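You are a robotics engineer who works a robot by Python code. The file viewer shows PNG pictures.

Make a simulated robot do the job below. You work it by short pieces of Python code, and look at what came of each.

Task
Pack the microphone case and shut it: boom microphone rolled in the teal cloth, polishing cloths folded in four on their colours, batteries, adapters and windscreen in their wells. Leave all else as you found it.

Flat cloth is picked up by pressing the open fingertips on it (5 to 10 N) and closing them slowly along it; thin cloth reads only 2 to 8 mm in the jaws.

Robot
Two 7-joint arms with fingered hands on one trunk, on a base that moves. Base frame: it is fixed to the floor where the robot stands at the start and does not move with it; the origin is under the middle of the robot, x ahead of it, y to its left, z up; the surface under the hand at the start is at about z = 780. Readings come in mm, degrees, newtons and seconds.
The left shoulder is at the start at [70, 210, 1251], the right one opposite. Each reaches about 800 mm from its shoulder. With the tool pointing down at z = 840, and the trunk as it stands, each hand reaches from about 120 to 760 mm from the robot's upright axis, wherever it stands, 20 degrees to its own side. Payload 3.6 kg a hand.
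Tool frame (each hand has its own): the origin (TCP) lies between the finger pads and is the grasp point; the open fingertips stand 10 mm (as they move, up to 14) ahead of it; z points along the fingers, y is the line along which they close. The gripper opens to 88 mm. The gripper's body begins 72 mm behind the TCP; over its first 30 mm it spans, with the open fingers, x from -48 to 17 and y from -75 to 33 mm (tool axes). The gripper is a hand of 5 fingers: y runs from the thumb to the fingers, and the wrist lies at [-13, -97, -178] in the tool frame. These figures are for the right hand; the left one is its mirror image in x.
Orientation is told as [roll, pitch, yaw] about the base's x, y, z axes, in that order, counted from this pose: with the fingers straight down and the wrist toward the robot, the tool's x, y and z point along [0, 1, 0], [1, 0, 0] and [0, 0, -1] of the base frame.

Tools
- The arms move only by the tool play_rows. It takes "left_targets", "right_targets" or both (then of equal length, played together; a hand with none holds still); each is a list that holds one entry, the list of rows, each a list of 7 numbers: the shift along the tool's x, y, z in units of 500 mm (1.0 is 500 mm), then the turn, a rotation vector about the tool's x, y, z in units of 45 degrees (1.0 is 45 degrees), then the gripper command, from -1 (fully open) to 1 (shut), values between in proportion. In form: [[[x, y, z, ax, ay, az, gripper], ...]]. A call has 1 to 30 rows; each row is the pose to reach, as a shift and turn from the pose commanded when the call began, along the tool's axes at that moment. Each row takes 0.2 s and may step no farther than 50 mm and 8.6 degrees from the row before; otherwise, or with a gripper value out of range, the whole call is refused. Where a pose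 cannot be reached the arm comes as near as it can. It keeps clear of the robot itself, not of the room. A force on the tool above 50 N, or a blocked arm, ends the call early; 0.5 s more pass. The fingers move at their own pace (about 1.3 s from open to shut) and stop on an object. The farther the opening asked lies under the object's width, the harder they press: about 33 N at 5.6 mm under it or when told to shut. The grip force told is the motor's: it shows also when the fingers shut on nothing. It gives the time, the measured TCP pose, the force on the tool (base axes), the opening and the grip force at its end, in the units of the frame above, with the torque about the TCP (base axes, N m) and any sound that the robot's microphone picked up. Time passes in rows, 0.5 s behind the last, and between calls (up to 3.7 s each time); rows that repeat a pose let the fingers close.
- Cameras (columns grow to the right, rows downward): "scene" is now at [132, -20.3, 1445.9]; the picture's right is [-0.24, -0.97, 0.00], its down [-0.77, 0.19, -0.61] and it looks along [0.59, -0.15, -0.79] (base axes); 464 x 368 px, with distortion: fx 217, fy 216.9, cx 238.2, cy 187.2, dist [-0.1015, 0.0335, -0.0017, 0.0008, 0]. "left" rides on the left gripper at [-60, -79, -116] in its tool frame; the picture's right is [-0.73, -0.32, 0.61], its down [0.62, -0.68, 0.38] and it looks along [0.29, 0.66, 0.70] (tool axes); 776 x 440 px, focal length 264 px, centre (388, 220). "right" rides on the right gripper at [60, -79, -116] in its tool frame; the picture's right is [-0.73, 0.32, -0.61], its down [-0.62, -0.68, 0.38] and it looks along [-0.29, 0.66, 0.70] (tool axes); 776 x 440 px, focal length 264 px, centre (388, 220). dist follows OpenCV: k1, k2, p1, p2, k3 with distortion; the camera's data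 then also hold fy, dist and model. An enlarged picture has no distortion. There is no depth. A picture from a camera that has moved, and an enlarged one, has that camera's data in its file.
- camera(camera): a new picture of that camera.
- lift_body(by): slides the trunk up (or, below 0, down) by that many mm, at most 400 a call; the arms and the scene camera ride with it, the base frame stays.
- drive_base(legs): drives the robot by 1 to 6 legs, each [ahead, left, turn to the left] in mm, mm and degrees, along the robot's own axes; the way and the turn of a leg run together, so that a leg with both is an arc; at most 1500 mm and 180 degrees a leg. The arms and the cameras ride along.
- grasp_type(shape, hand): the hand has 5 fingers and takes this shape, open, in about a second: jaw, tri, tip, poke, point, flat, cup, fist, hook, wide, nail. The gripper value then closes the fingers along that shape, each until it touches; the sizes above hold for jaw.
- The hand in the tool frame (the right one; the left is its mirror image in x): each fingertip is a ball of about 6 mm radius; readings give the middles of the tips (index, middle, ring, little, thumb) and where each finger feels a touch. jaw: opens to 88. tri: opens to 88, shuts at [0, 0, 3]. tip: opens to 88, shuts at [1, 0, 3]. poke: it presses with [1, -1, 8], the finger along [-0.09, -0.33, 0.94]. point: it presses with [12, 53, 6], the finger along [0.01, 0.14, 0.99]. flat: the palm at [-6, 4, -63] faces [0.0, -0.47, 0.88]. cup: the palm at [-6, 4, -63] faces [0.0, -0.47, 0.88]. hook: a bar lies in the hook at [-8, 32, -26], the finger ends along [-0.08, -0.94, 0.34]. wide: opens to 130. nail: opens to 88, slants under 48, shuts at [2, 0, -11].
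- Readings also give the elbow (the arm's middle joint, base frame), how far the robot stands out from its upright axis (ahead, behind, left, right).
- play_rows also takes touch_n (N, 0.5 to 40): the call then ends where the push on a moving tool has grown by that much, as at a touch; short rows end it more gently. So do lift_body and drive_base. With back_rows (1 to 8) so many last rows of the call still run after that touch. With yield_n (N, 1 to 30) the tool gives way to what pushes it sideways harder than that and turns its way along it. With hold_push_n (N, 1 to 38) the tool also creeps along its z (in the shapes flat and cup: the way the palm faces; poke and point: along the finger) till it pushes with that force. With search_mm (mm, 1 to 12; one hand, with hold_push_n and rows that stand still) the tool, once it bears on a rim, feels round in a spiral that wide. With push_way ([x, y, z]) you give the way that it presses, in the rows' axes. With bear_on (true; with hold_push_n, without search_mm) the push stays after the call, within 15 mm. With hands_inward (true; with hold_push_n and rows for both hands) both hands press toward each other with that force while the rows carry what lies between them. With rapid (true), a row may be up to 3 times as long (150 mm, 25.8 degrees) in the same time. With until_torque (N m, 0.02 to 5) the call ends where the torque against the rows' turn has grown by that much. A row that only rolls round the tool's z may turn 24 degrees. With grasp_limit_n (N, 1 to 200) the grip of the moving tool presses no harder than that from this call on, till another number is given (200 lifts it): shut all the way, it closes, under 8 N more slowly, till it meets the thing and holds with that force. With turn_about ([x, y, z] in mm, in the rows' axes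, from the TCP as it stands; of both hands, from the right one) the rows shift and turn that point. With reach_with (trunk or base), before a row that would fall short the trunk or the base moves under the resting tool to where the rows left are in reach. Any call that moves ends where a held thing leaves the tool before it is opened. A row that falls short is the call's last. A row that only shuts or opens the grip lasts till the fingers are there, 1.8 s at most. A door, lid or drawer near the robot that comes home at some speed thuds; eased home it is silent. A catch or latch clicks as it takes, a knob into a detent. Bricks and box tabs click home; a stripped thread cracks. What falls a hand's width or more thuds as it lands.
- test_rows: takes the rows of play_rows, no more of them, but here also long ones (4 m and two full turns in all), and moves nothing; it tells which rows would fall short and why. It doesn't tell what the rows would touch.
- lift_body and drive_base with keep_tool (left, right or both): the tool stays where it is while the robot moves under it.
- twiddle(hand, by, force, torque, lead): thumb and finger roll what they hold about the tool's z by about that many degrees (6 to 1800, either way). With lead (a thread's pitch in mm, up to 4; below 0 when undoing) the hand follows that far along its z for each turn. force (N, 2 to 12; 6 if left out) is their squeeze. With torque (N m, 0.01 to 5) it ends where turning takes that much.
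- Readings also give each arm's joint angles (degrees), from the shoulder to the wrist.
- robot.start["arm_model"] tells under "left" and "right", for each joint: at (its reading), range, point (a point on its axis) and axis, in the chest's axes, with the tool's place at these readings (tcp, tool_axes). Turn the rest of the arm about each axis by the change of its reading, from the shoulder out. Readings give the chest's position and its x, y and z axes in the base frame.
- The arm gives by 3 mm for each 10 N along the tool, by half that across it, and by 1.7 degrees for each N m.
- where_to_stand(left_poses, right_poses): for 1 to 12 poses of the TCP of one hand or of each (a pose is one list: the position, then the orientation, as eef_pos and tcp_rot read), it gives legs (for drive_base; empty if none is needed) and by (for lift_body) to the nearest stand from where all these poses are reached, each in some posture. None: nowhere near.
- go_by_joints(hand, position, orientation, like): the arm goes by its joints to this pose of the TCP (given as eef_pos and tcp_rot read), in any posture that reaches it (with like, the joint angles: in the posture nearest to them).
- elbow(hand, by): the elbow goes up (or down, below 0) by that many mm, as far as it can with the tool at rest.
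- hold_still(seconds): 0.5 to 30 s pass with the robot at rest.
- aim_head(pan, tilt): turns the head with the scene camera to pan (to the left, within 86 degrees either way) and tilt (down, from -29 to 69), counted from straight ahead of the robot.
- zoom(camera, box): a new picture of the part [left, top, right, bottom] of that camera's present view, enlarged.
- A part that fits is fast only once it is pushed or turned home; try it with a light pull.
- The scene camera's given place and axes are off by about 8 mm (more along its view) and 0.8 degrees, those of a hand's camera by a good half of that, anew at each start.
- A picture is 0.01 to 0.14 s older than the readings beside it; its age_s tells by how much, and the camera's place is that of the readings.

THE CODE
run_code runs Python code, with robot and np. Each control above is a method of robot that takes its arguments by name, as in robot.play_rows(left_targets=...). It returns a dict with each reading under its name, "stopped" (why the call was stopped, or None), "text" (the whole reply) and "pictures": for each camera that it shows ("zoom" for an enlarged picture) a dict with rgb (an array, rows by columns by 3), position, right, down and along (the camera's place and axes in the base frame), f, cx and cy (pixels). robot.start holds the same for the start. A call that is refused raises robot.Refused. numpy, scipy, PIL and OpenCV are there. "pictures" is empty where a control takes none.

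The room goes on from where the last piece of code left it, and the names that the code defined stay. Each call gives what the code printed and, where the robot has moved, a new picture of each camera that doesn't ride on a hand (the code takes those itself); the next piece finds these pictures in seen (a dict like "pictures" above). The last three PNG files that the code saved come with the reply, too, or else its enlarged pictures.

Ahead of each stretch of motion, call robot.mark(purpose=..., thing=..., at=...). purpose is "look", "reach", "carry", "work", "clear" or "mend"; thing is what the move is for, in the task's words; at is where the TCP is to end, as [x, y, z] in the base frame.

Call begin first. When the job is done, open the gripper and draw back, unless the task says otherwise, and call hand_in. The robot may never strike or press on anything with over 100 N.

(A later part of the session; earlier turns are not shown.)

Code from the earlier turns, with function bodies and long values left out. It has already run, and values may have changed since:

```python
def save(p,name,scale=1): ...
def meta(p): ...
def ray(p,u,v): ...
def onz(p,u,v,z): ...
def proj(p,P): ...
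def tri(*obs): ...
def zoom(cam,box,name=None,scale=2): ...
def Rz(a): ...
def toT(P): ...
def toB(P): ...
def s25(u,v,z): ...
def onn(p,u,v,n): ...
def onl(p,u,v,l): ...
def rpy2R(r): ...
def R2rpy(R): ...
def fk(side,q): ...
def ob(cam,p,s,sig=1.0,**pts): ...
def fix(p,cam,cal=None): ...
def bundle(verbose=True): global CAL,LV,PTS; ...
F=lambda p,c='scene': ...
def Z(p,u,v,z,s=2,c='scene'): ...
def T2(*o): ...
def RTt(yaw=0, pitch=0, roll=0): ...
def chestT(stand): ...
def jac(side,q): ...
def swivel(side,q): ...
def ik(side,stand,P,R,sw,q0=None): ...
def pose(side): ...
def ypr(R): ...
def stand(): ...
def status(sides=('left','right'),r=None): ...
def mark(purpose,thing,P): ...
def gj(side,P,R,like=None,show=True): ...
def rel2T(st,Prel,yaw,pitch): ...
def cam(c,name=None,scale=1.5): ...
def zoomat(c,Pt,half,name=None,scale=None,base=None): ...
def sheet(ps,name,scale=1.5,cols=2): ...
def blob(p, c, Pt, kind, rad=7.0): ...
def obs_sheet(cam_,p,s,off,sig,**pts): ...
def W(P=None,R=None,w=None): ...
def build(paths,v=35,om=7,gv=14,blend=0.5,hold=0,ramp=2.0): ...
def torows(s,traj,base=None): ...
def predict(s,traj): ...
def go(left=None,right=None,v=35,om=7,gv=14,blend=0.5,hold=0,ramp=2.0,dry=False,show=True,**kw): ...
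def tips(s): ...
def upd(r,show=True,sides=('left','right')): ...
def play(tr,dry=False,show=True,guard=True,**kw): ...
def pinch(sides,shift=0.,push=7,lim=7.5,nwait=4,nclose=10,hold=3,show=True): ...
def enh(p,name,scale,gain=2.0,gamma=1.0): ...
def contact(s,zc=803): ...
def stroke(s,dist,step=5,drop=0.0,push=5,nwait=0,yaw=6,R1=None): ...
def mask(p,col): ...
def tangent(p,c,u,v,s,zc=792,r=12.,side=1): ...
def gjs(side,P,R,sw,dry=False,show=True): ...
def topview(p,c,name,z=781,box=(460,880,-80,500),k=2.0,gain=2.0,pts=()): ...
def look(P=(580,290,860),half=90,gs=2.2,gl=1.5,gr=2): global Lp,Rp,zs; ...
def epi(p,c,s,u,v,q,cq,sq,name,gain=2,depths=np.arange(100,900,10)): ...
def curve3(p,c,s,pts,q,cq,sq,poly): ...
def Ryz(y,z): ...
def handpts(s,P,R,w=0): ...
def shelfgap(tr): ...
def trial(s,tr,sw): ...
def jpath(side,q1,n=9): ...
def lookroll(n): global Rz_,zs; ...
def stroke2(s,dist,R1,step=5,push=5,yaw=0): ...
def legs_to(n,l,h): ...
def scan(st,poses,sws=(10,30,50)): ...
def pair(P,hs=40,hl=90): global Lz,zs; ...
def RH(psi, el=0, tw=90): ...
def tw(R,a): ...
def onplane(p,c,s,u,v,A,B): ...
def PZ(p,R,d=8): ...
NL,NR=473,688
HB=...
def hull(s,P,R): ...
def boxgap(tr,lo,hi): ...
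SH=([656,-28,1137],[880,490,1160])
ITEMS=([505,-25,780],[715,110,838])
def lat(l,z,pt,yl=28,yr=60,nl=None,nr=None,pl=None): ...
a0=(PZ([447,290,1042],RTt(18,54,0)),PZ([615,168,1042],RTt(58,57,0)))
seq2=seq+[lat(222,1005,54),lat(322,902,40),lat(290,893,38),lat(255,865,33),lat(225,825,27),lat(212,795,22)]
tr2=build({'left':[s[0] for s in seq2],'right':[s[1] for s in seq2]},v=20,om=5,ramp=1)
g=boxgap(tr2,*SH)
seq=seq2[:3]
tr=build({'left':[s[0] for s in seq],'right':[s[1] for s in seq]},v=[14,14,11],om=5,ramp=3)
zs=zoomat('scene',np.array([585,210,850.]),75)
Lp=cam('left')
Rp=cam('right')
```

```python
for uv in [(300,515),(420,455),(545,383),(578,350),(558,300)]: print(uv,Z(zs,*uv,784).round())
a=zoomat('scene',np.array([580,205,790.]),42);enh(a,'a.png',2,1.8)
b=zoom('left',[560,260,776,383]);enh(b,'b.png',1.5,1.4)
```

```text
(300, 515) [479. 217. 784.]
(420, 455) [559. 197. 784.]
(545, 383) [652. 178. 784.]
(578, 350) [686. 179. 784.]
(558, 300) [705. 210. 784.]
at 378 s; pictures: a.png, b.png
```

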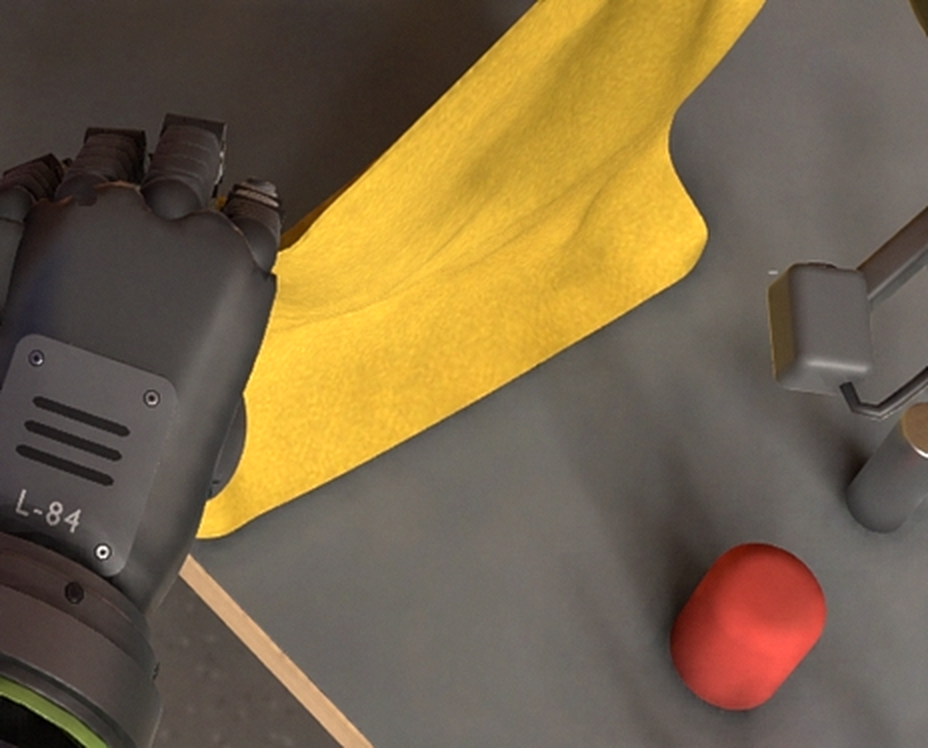

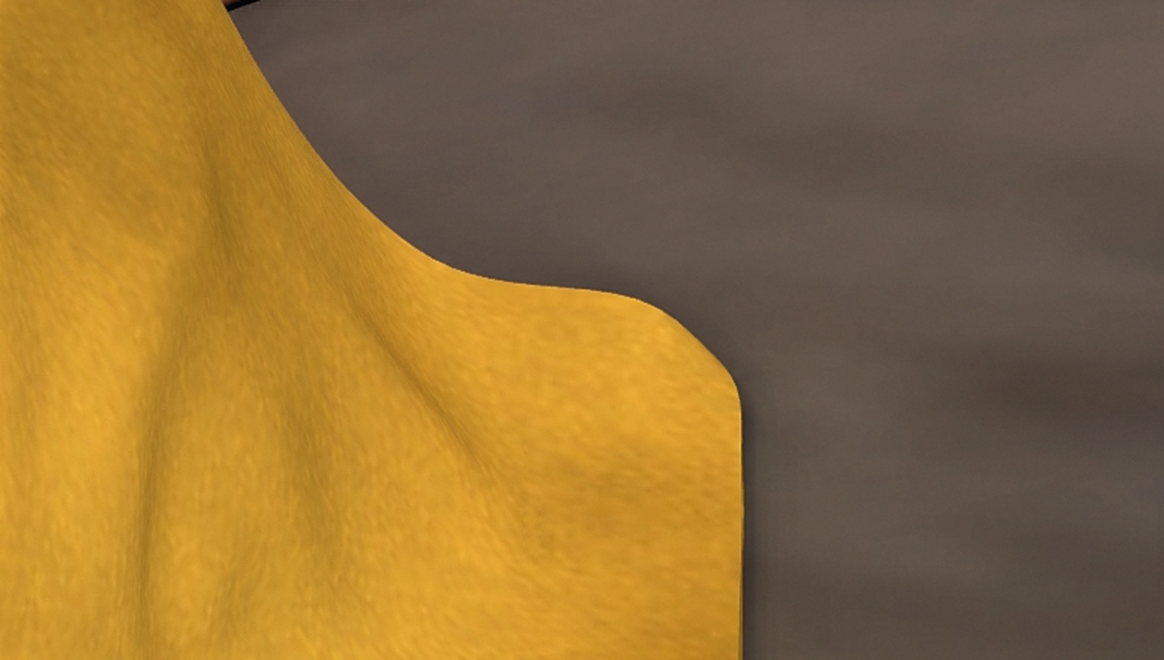

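```python
def both(seq,**kw):
    bk={k:kw.pop(k) for k in ('v','om','ramp','hold','blend','gv') if k in kw}
    return play(build({'left':[s[0] for s in seq],'right':[s[1] for s in seq]},**bk),**kw)
def look2(P,h=70):
    global zs,Lp,Rp
    zs=zoomat('scene',np.array(P,float),h);enh(zs,'s.png',2,1.8)
    Lp=cam('left');enh(Lp,'l.png',1.5,1.4);Rp=cam('right');enh(Rp,'r.png',1.5,1.4)
both([lat(262,1018,54),lat(305,1005,52)],v=12,om=5,ramp=2)
look2([585,250,830],60)
```

```text
t=380.6 L P [ 466.1  303.7 1009.4] ypr [28.3 51.9 -0.1] w 0.0 gf 10.0 F [ 0.9 -0.1 -1.3] elb [  13.  326. 1069.] sw 46 q [7, 37, -54, 118, -62, -52, 89]
 t=380.6 R P [ 684.6  301.3 1012. ] ypr [59.5 52.   0.5] w 0.0 gf 4.6 F [-0.1 -0.4 -0.1] elb [ 500. -154. 1085.] sw 46 q [32, 21, -51, 78, -61, -15, 99]
at 381 s; pictures: scene, s.png, l.png, r.png
```

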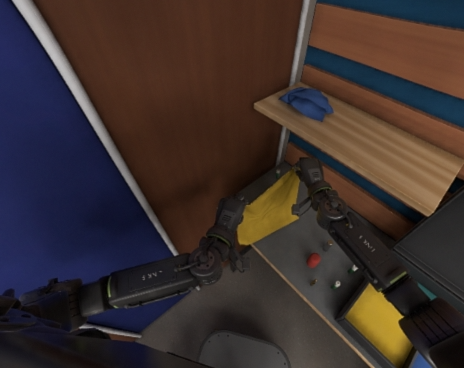

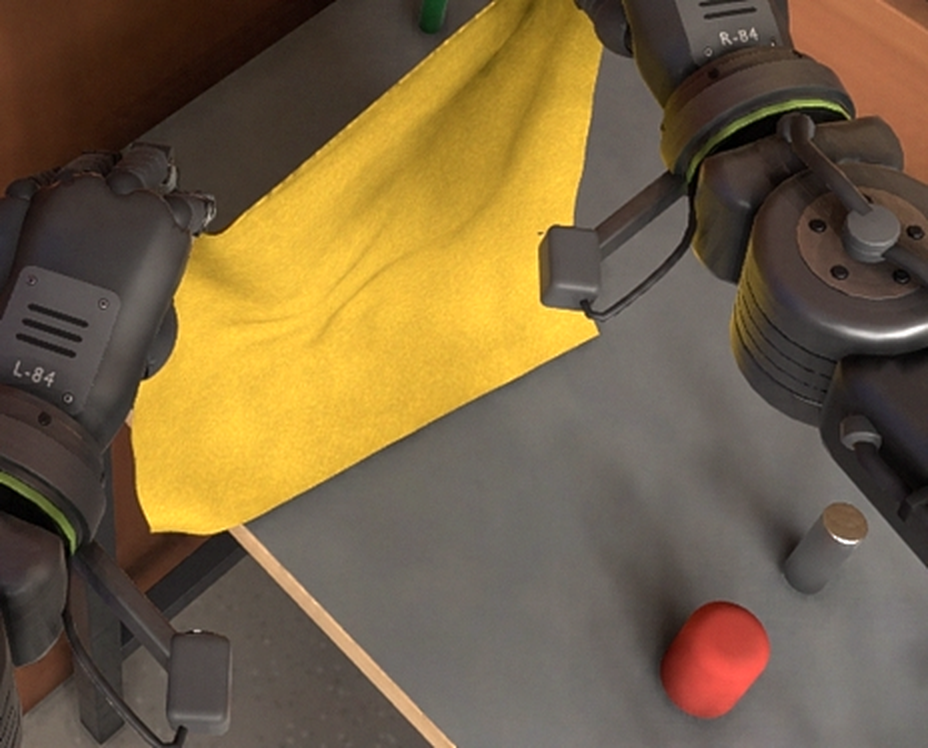

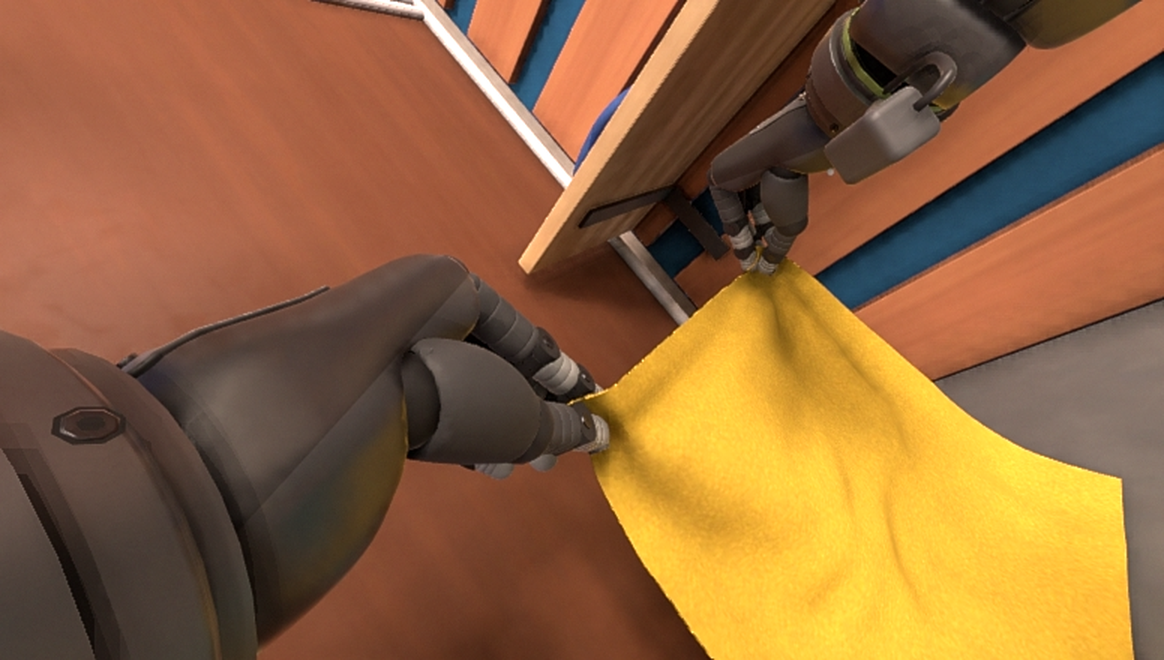

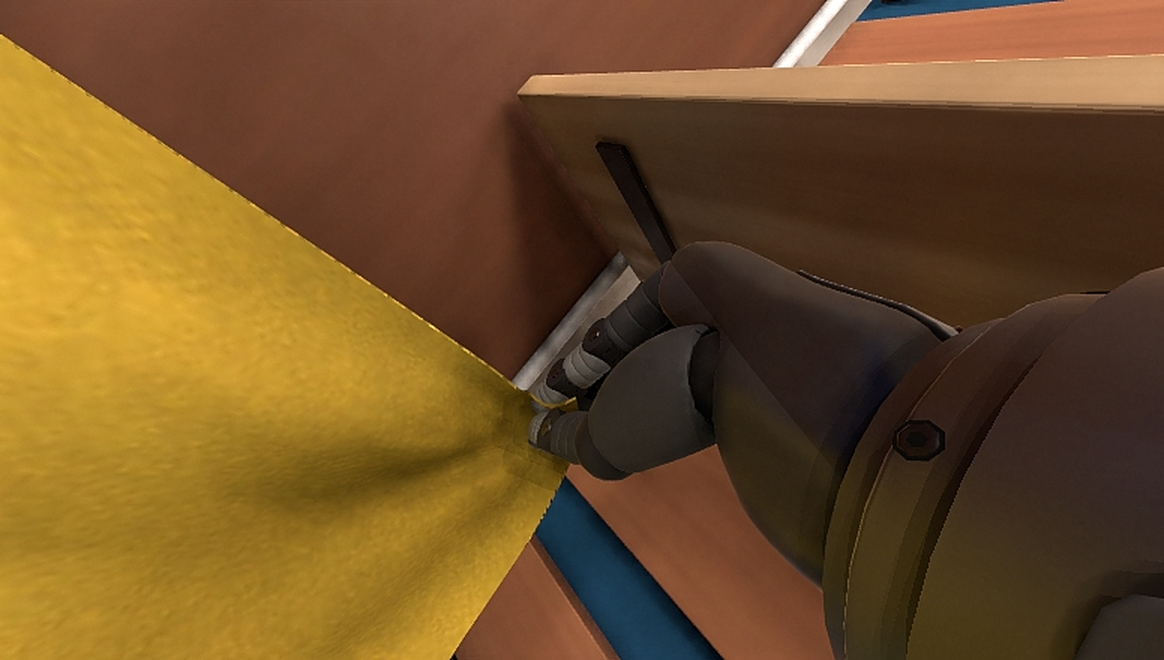

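```python
for uv in [(150,531),(215,533),(245,523),(420,428),(598,335)]: print(uv,Z(zs,*uv,782).round())
print('table edge',Z(zs,243,526,780.2).round(1),Z(zs,455,746,780.2).round(1))
print(T2((zs,'scene',2,598,335),(Lp,'left',1.5,1121,479)))
print(curve3(Lp,'left',1.5,[(1050,460),(990,432),(940,385),(880,330),(820,285)],zs,'scene',2,[(598,335),(590,315),(578,270),(575,225),(583,170),(593,100),(602,40)]).round())
```

```text
(150, 531) [438. 297. 782.]
(215, 533) [460. 276. 782.]
(245, 523) [474. 271. 782.]
(420, 428) [572. 251. 782.]
(598, 335) [678. 228. 782.]
table edge [472.9 270.9 780.2] [473.7 137.6 780.2]
(array([677. , 229.3, 784.3]), [2.3, 2.3])
[[690. 253. 795.   0.]
 [703. 271. 815.   0.]
 [696. 273. 861.   0.]
 [691. 276. 915.   0.]
 [681. 280. 965.   6.]]
at 381 s; pictures: none, as the robot has not moved
```

```python
def lat2(L,R,pt,yl=28,yr=60): return PZ(L,RTt(yl,min(pt,52),0)),PZ(R,RTt(yr,pt,0))
seq=[lat2([476,352,962],[688,330,962],47),lat2([476,395,905],[686,355,905],40)]
tr=build({'left':[s[0] for s in seq],'right':[s[1] for s in seq]},v=13,om=5,ramp=2)
t=play(tr,dry=True);print(boxgap(tr,*SH))
if 'short' not in t['text']:
    play(tr);look2([560,310,800],55)
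```

```text
13 rows; reach ok
  left elbow l range 328.0 352.0 end elb [  23.  352. 1085.] sw 61.0 maxerr 0.0 q [ 12.  40. -52.  98. -53. -38.  97.]
  right elbow l range -151.0 -60.0 end elb [ 470.  -60. 1092.] sw 35.0 maxerr 0.1 q [ 37.   3. -46.  46. -92.  -6. 122.]
{'left': 192, 'right': 39}
 t=384.2 L P [472.1 393.8 912.5] ypr [28.  40.3 -0.1] w 0.0 gf 10.2 F [-0.1 -0.6  0.2] elb [  27.  351. 1084.] sw 61 q [12, 40, -52, 98, -54, -38, 98]
 t=384.2 R P [684.6 349.9 910. ] ypr [60.4 40.1 -0.2] w 0.0 gf 4.0 F [ 0.3  0.2 -0.5] elb [ 486.  -68. 1099.] sw 45 q [40, 5, -56, 45, -88, -10, 127]
at 384 s; pictures: scene, s.png, l.png, r.png
```

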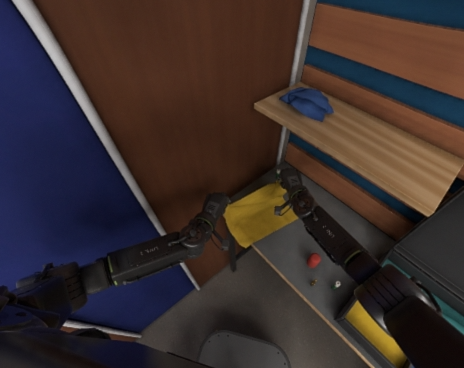

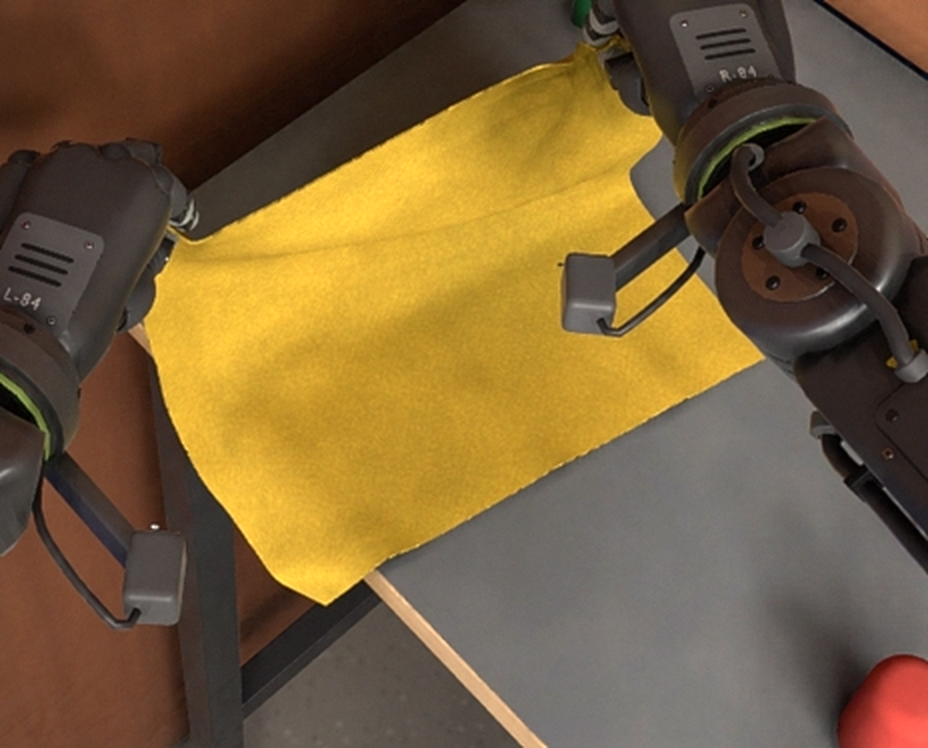

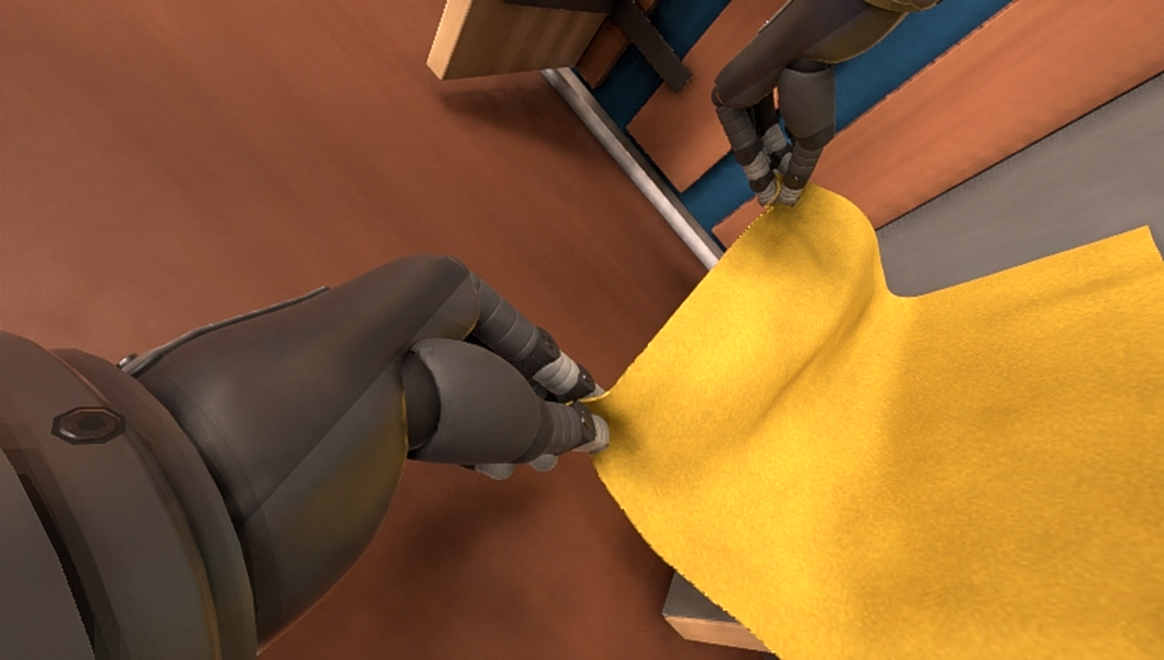

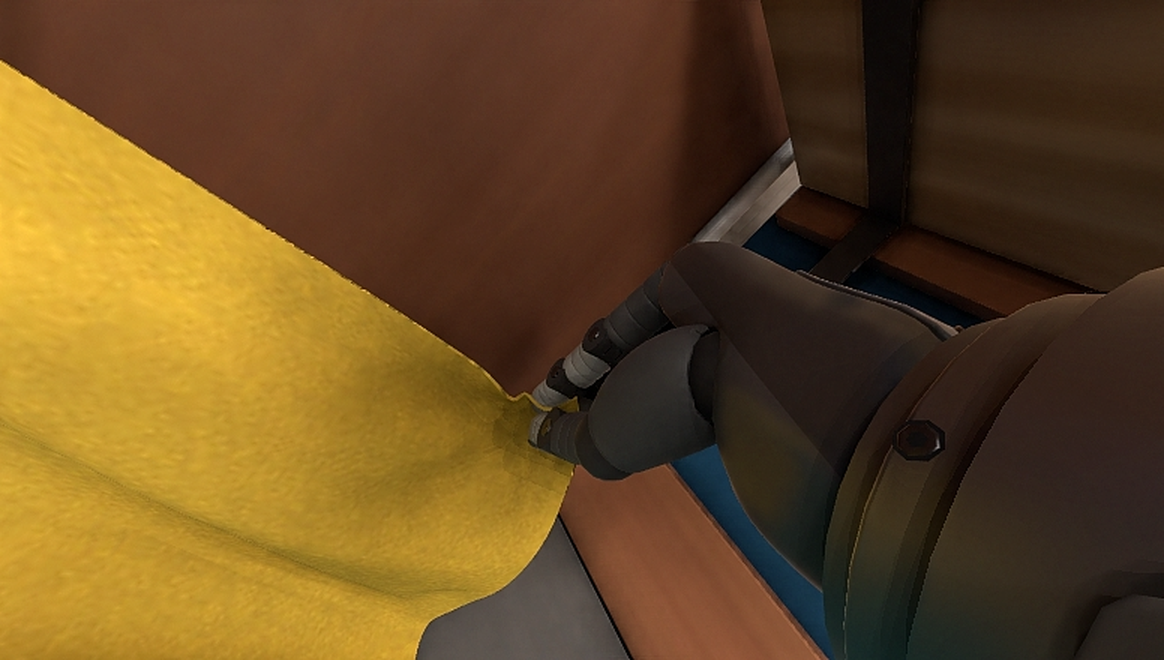

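```python
for z in (781,770,760):
    print(z,[Z(zs,*uv,z)[:2].round().tolist() for uv in [(328,604),(278,582),(230,515),(190,455),(165,400)]])
print([Z(zs,*uv,782)[:2].round().tolist() for uv in [(372,572),(560,465),(763,358),(632,180)]],Z(Lp,1147,227,782,1.5,'left').round(),Z(Lp,900,296,782,1.5,'left').round())
print('edge',Z(zs,378,570,780.2).round(1),Z(zs,548,746,780.2).round(1),Z(zs,143,322,780.2).round(1),Z(Lp,668,615,780.2,1.5,'left').round(1),Z(Lp,745,628,780.2,1.5,'left').round(1))
print(curve3(Lp,'left',1.5,[(600,478),(630,525),(675,570),(720,610),(770,650)],zs,'scene',2,[(158,275),(150,310),(148,345),(160,390),(175,425),(190,455),(230,515)]).round())
```

```text
781 [[447.0, 273.0], [438.0, 295.0], [442.0, 331.0], [447.0, 365.0], [456.0, 394.0]]
770 [[450.0, 277.0], [441.0, 298.0], [445.0, 336.0], [450.0, 370.0], [459.0, 399.0]]
760 [[453.0, 280.0], [444.0, 301.0], [448.0, 339.0], [453.0, 374.0], [462.0, 404.0]]
[[471.0, 271.0], [567.0, 254.0], [677.0, 230.0], [707.0, 338.0]] [675. 237. 782.] [709. 340. 782.]
edge [473.7 270.9 780.2] [474.4 171.9 780.2] [474.3 433.6 780.2] [474.1 471.5 780.2] [472.5 421.9 780.2]
[[411. 325. 927.   0.]
 [414. 331. 915.   2.]
 [419. 339. 897.   2.]
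 [427. 351. 872.   1.]
 [439. 368. 833.   0.]]
at 384 s; pictures: none, as the robot has not moved
```

```python
seq=[lat2([469,362,896],[678,320,896],38),lat2([462,326,868],[671,283,868],34),lat2([456,301,828],[665,258,828],29),(PZ([453,289,793],RTt(28,38,0)),PZ([662,247,796],RTt(60,22,0)))]
seq=[(W(a[0],RTt(28,39,0)),b) for a,b in seq]
tr=build({'left':[s[0] for s in seq],'right':[s[1] for s in seq]},v=[14,14,12,10],om=5,ramp=2)
t=play(tr,dry=True);print(boxgap(tr,*ITEMS))
if 'short' not in t['text']:
    play(tr);look2([560,310,800],55)
```

```text
16 rows; reach ok
  left elbow l range 276.0 350.0 end elb [  39.  276. 1040.] sw 43.0 maxerr 0.0 q [  5.  25. -60.  80. -79. -45. 116.]
  right elbow l range -141.0 -68.0 end elb [ 510. -126. 1100.] sw 71.0 maxerr 0.0 q [ 40.  18. -78.  54. -32. -14.  93.]
{'left': 138, 'right': 26}
 t=388.4 L P [448.9 285.8 799.1] ypr [27.7 39.   0.4] w 0.0 gf 10.1 F [ 0.2  0.2 -0.1] elb [  41.  271. 1040.] sw 42 q [5, 25, -60, 80, -80, -45, 116]
 t=388.4 R P [659.3 242.7 802.7] ypr [59.8 21.5  0.1] w 0.0 gf 3.7 F [ 0.  -0.3 -0.7] elb [ 509. -127. 1099.] sw 72 q [40, 19, -78, 54, -32, -14, 93]
at 388 s; pictures: scene, s.png, l.png, r.png
```

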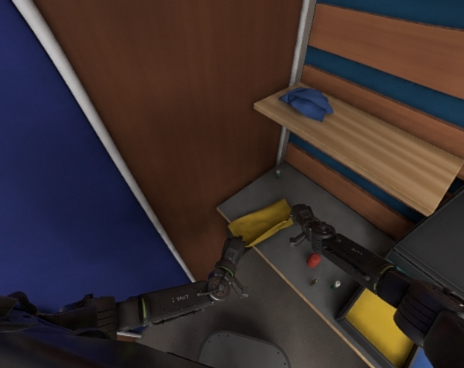

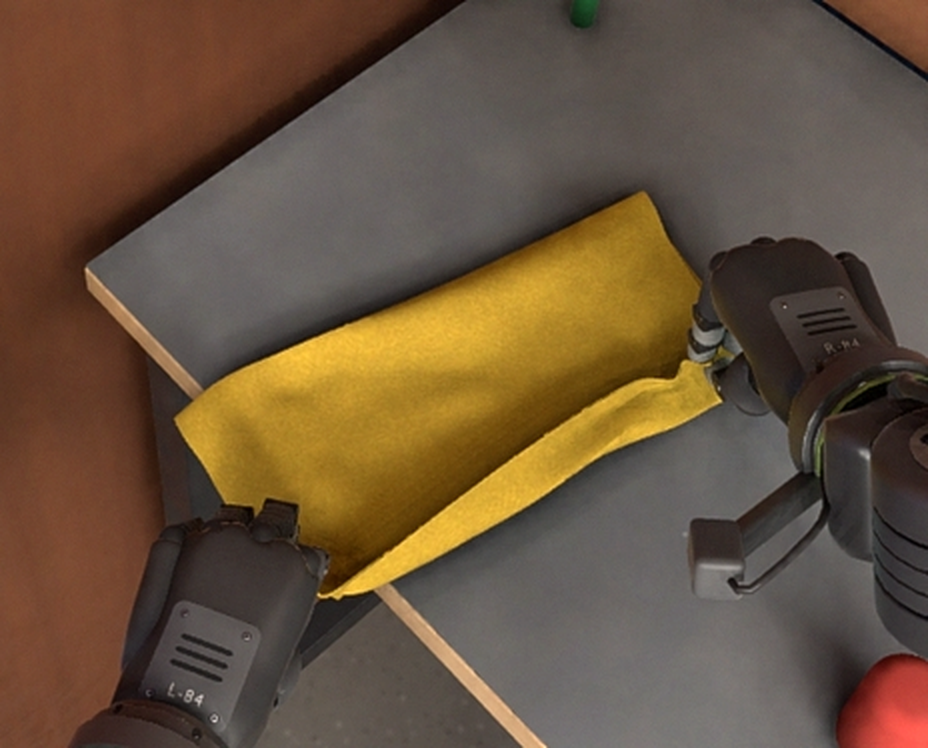

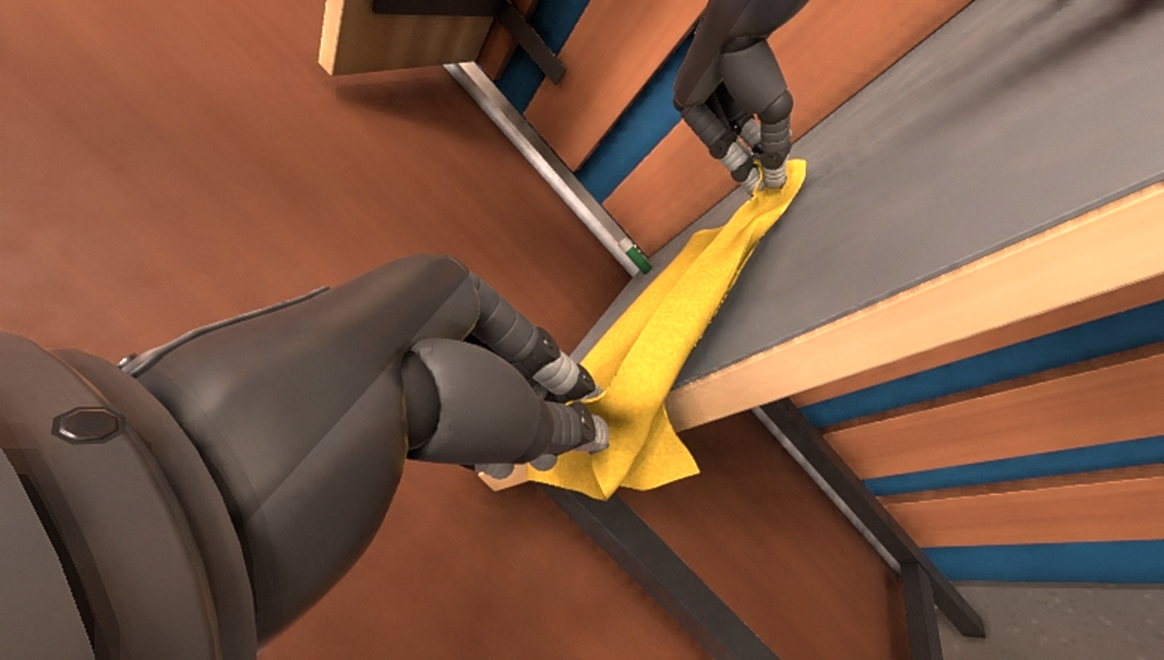

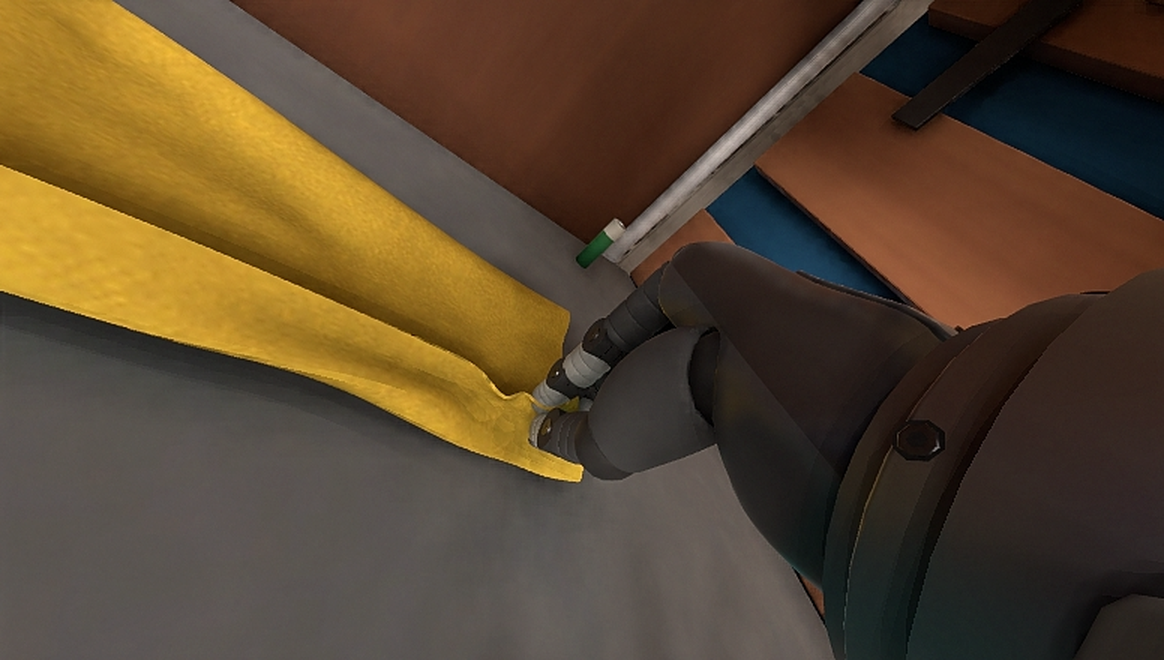

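```python
print([Z(zs,*uv,786)[:2].round().tolist() for uv in [(177,420),(230,372),(350,322),(500,260),(645,192)]])
print('lower edge',[Z(zs,*uv,783)[:2].round().tolist() for uv in [(390,583),(480,535),(600,460),(722,402)]])
print('top edge',curve3(zs,'scene',2,[(400,545),(480,480),(560,422),(620,387),(670,378)],Rp,'right',1.5,[(0,165),(150,222),(300,285),(400,330),(470,362),(500,393)]).round())
print('D',T2((zs,'scene',2,340,599),(Lp,'left',1.5,700,472)),T2((zs,'scene',2,322,598),(Lp,'left',1.5,606,499)))
a=zoomat('left',np.array([455,295,780.]),130);enh(a,'a.png',1.5,1.3)
b=zoomat('scene',np.array([455,320,780.]),39);enh(b,'b.png',2,1.8)
```

```text
[[452.0, 380.0], [486.0, 383.0], [545.0, 367.0], [622.0, 345.0], [704.0, 327.0]]
lower edge [[473.0, 262.0], [517.0, 253.0], [582.0, 243.0], [645.0, 227.0]]
top edge [[501. 283. 777.  27.]
 [526. 265. 804.   0.]
 [574. 262. 801.   0.]
 [607. 257. 799.   0.]
 [628. 246. 799.   0.]]
D (array([463.4, 282.3, 744.4]), [0.2, 0.2]) (array([437.8, 283. , 775.8]), [11.8, 11.8])
at 388 s; pictures: a.png, b.png
```

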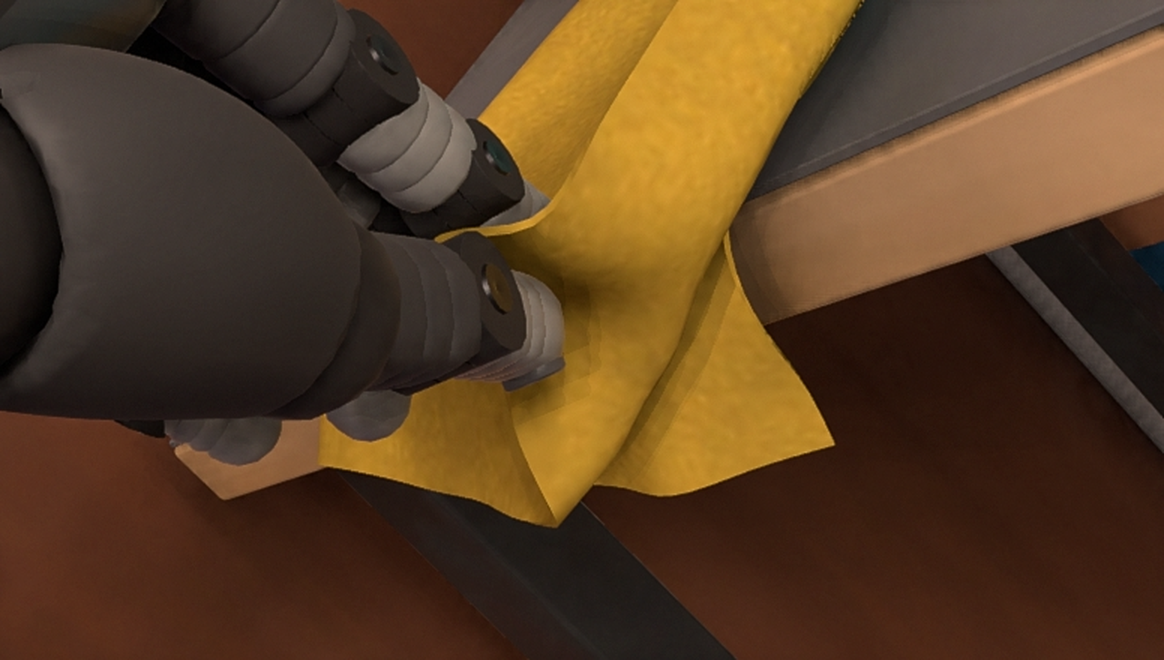

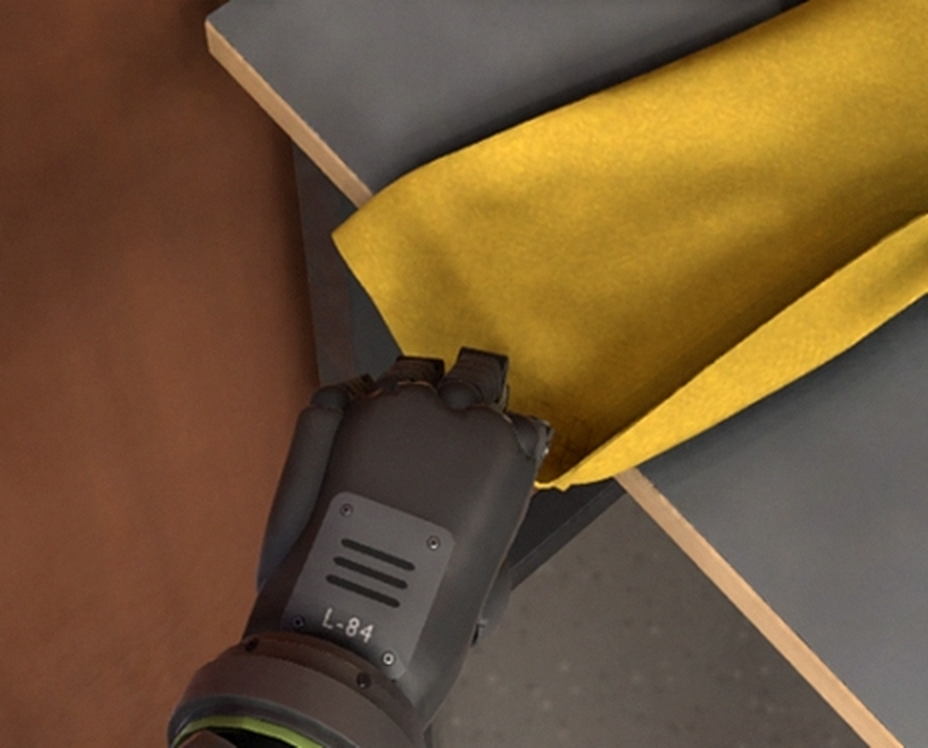

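```python
mark('mend','yellow polishing cloth',[478,222,1035])
seq=[lat2([460,300,860],[672,262,860],34),lat2([474,285,960],[688,255,960],48),lat2([478,250,1040],[693,238,1040],63),lat2([478,185,1043],[693,185,1043],64),lat2([478,225,1036],[693,225,1036],62)]
tr=build({'left':[s[0] for s in seq],'right':[s[1] for s in seq]},v=[18,20,16,11,9],om=5,ramp=2)
t=play(tr,dry=True);g=boxgap(tr,*SH);print(g)
if 'short' not in t['text'] and g['right']>=10:
    play(tr);look2([585,220,850],65)
```

```text
27 rows; reach ok
  left elbow l range 253.0 303.0 end elb [  31.  277. 1039.] sw 26.0 maxerr 0.0 q [  4.  26. -59. 124. -64. -59.  75.]
  right elbow l range -264.0 -128.0 end elb [ 485. -229. 1076.] sw 49.0 maxerr 0.0 q [  21.   31.  -42.   91. -101.  -16.  137.]
{'left': 172, 'right': 16}
 t=394.4 L P [ 473.4  221.8 1042.4] ypr [28.2 51.7 -0.2] w 0.0 gf 9.9 F [1.5 0.3 0.4] elb [  31.  279. 1040.] sw 26 q [4, 27, -59, 124, -64, -59, 75]
 t=394.4 R P [ 689.3  217.8 1039.9] ypr [60.1 62.5 -0.2] w 0.0 gf 4.5 F [-0.5  0.3  0.5] elb [ 491. -233. 1084.] sw 52 q [22, 32, -45, 91, -100, -18, 137]
at 394 s; pictures: scene, s.png, l.png, r.png
```

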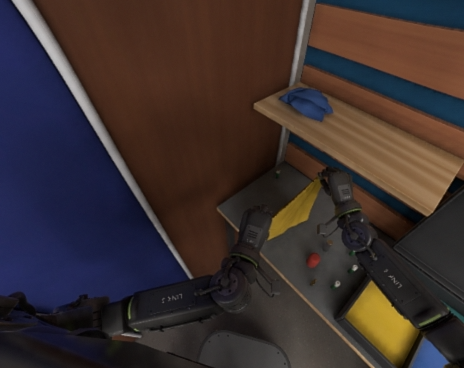

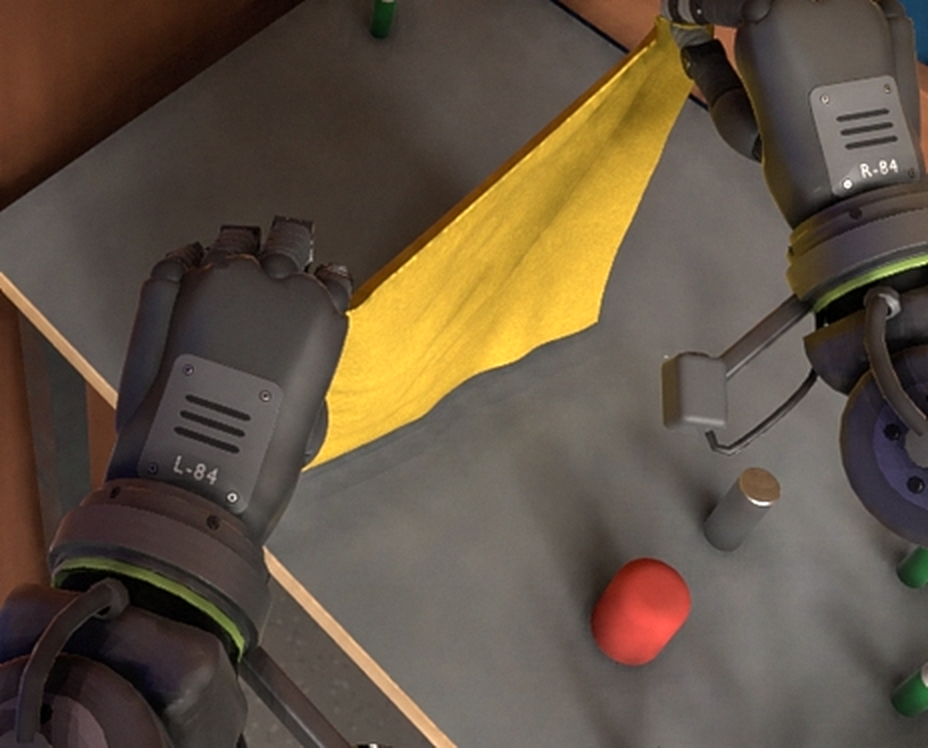

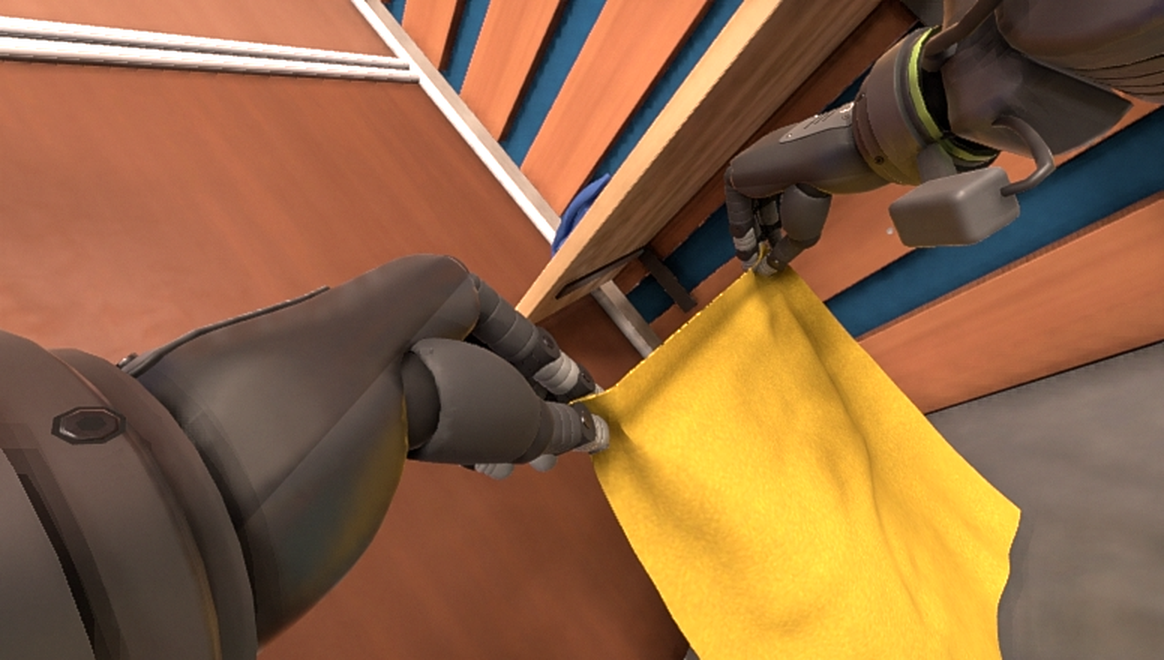

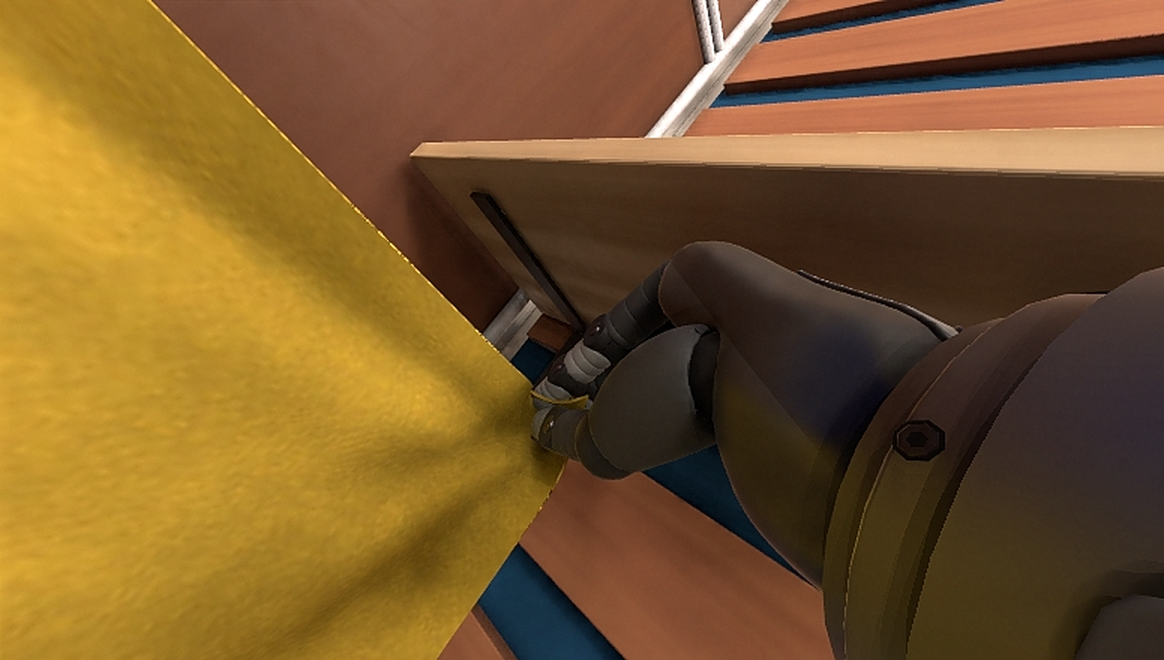

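```python
print(T2((zs,'scene',2,598,322),(Lp,'left',1.5,1020,511)))
mark('work','yellow polishing cloth folded in four',[460,240,795])
seq=[lat2([478,258,1020],[693,258,1020],58),lat2([478,292,992],[693,292,992],52),lat2([478,360,925],[693,360,925],43)]
tr=build({'left':[s[0] for s in seq],'right':[s[1] for s in seq]},v=[10,12,14],om=5,ramp=2)
t=play(tr,dry=True)
if 'short' not in t['text']:
    play(tr);look2([560,290,800],55)
```

```text
(array([692.3, 200.7, 794.3]), [2.2, 2.2])
17 rows; reach ok
  left elbow l range 281.0 337.0 end elb [  18.  337. 1075.] sw 55.0 maxerr 0.0 q [  9.  38. -52. 103. -56. -42.  95.]
  right elbow l range -229.0 -62.0 end elb [ 477.  -62. 1097.] sw 38.0 maxerr 0.1 q [ 38.   4. -49.  47. -96.  -8. 129.]
 t=399.0 L P [474.1 359.4 929.6] ypr [27.8 42.9  0.1] w 0.0 gf 10.2 F [ 1.  -0.3 -0.2] elb [  16.  335. 1076.] sw 54 q [9, 38, -52, 103, -57, -42, 95]
 t=399.0 R P [690.4 358.6 932.2] ypr [60.1 43.1 -0. ] w 0.0 gf 4.6 F [ 0.4 -0.5  0.5] elb [ 492.  -66. 1101.] sw 46 q [41, 6, -56, 47, -89, -11, 129]
at 399 s; pictures: scene, s.png, l.png, r.png
```

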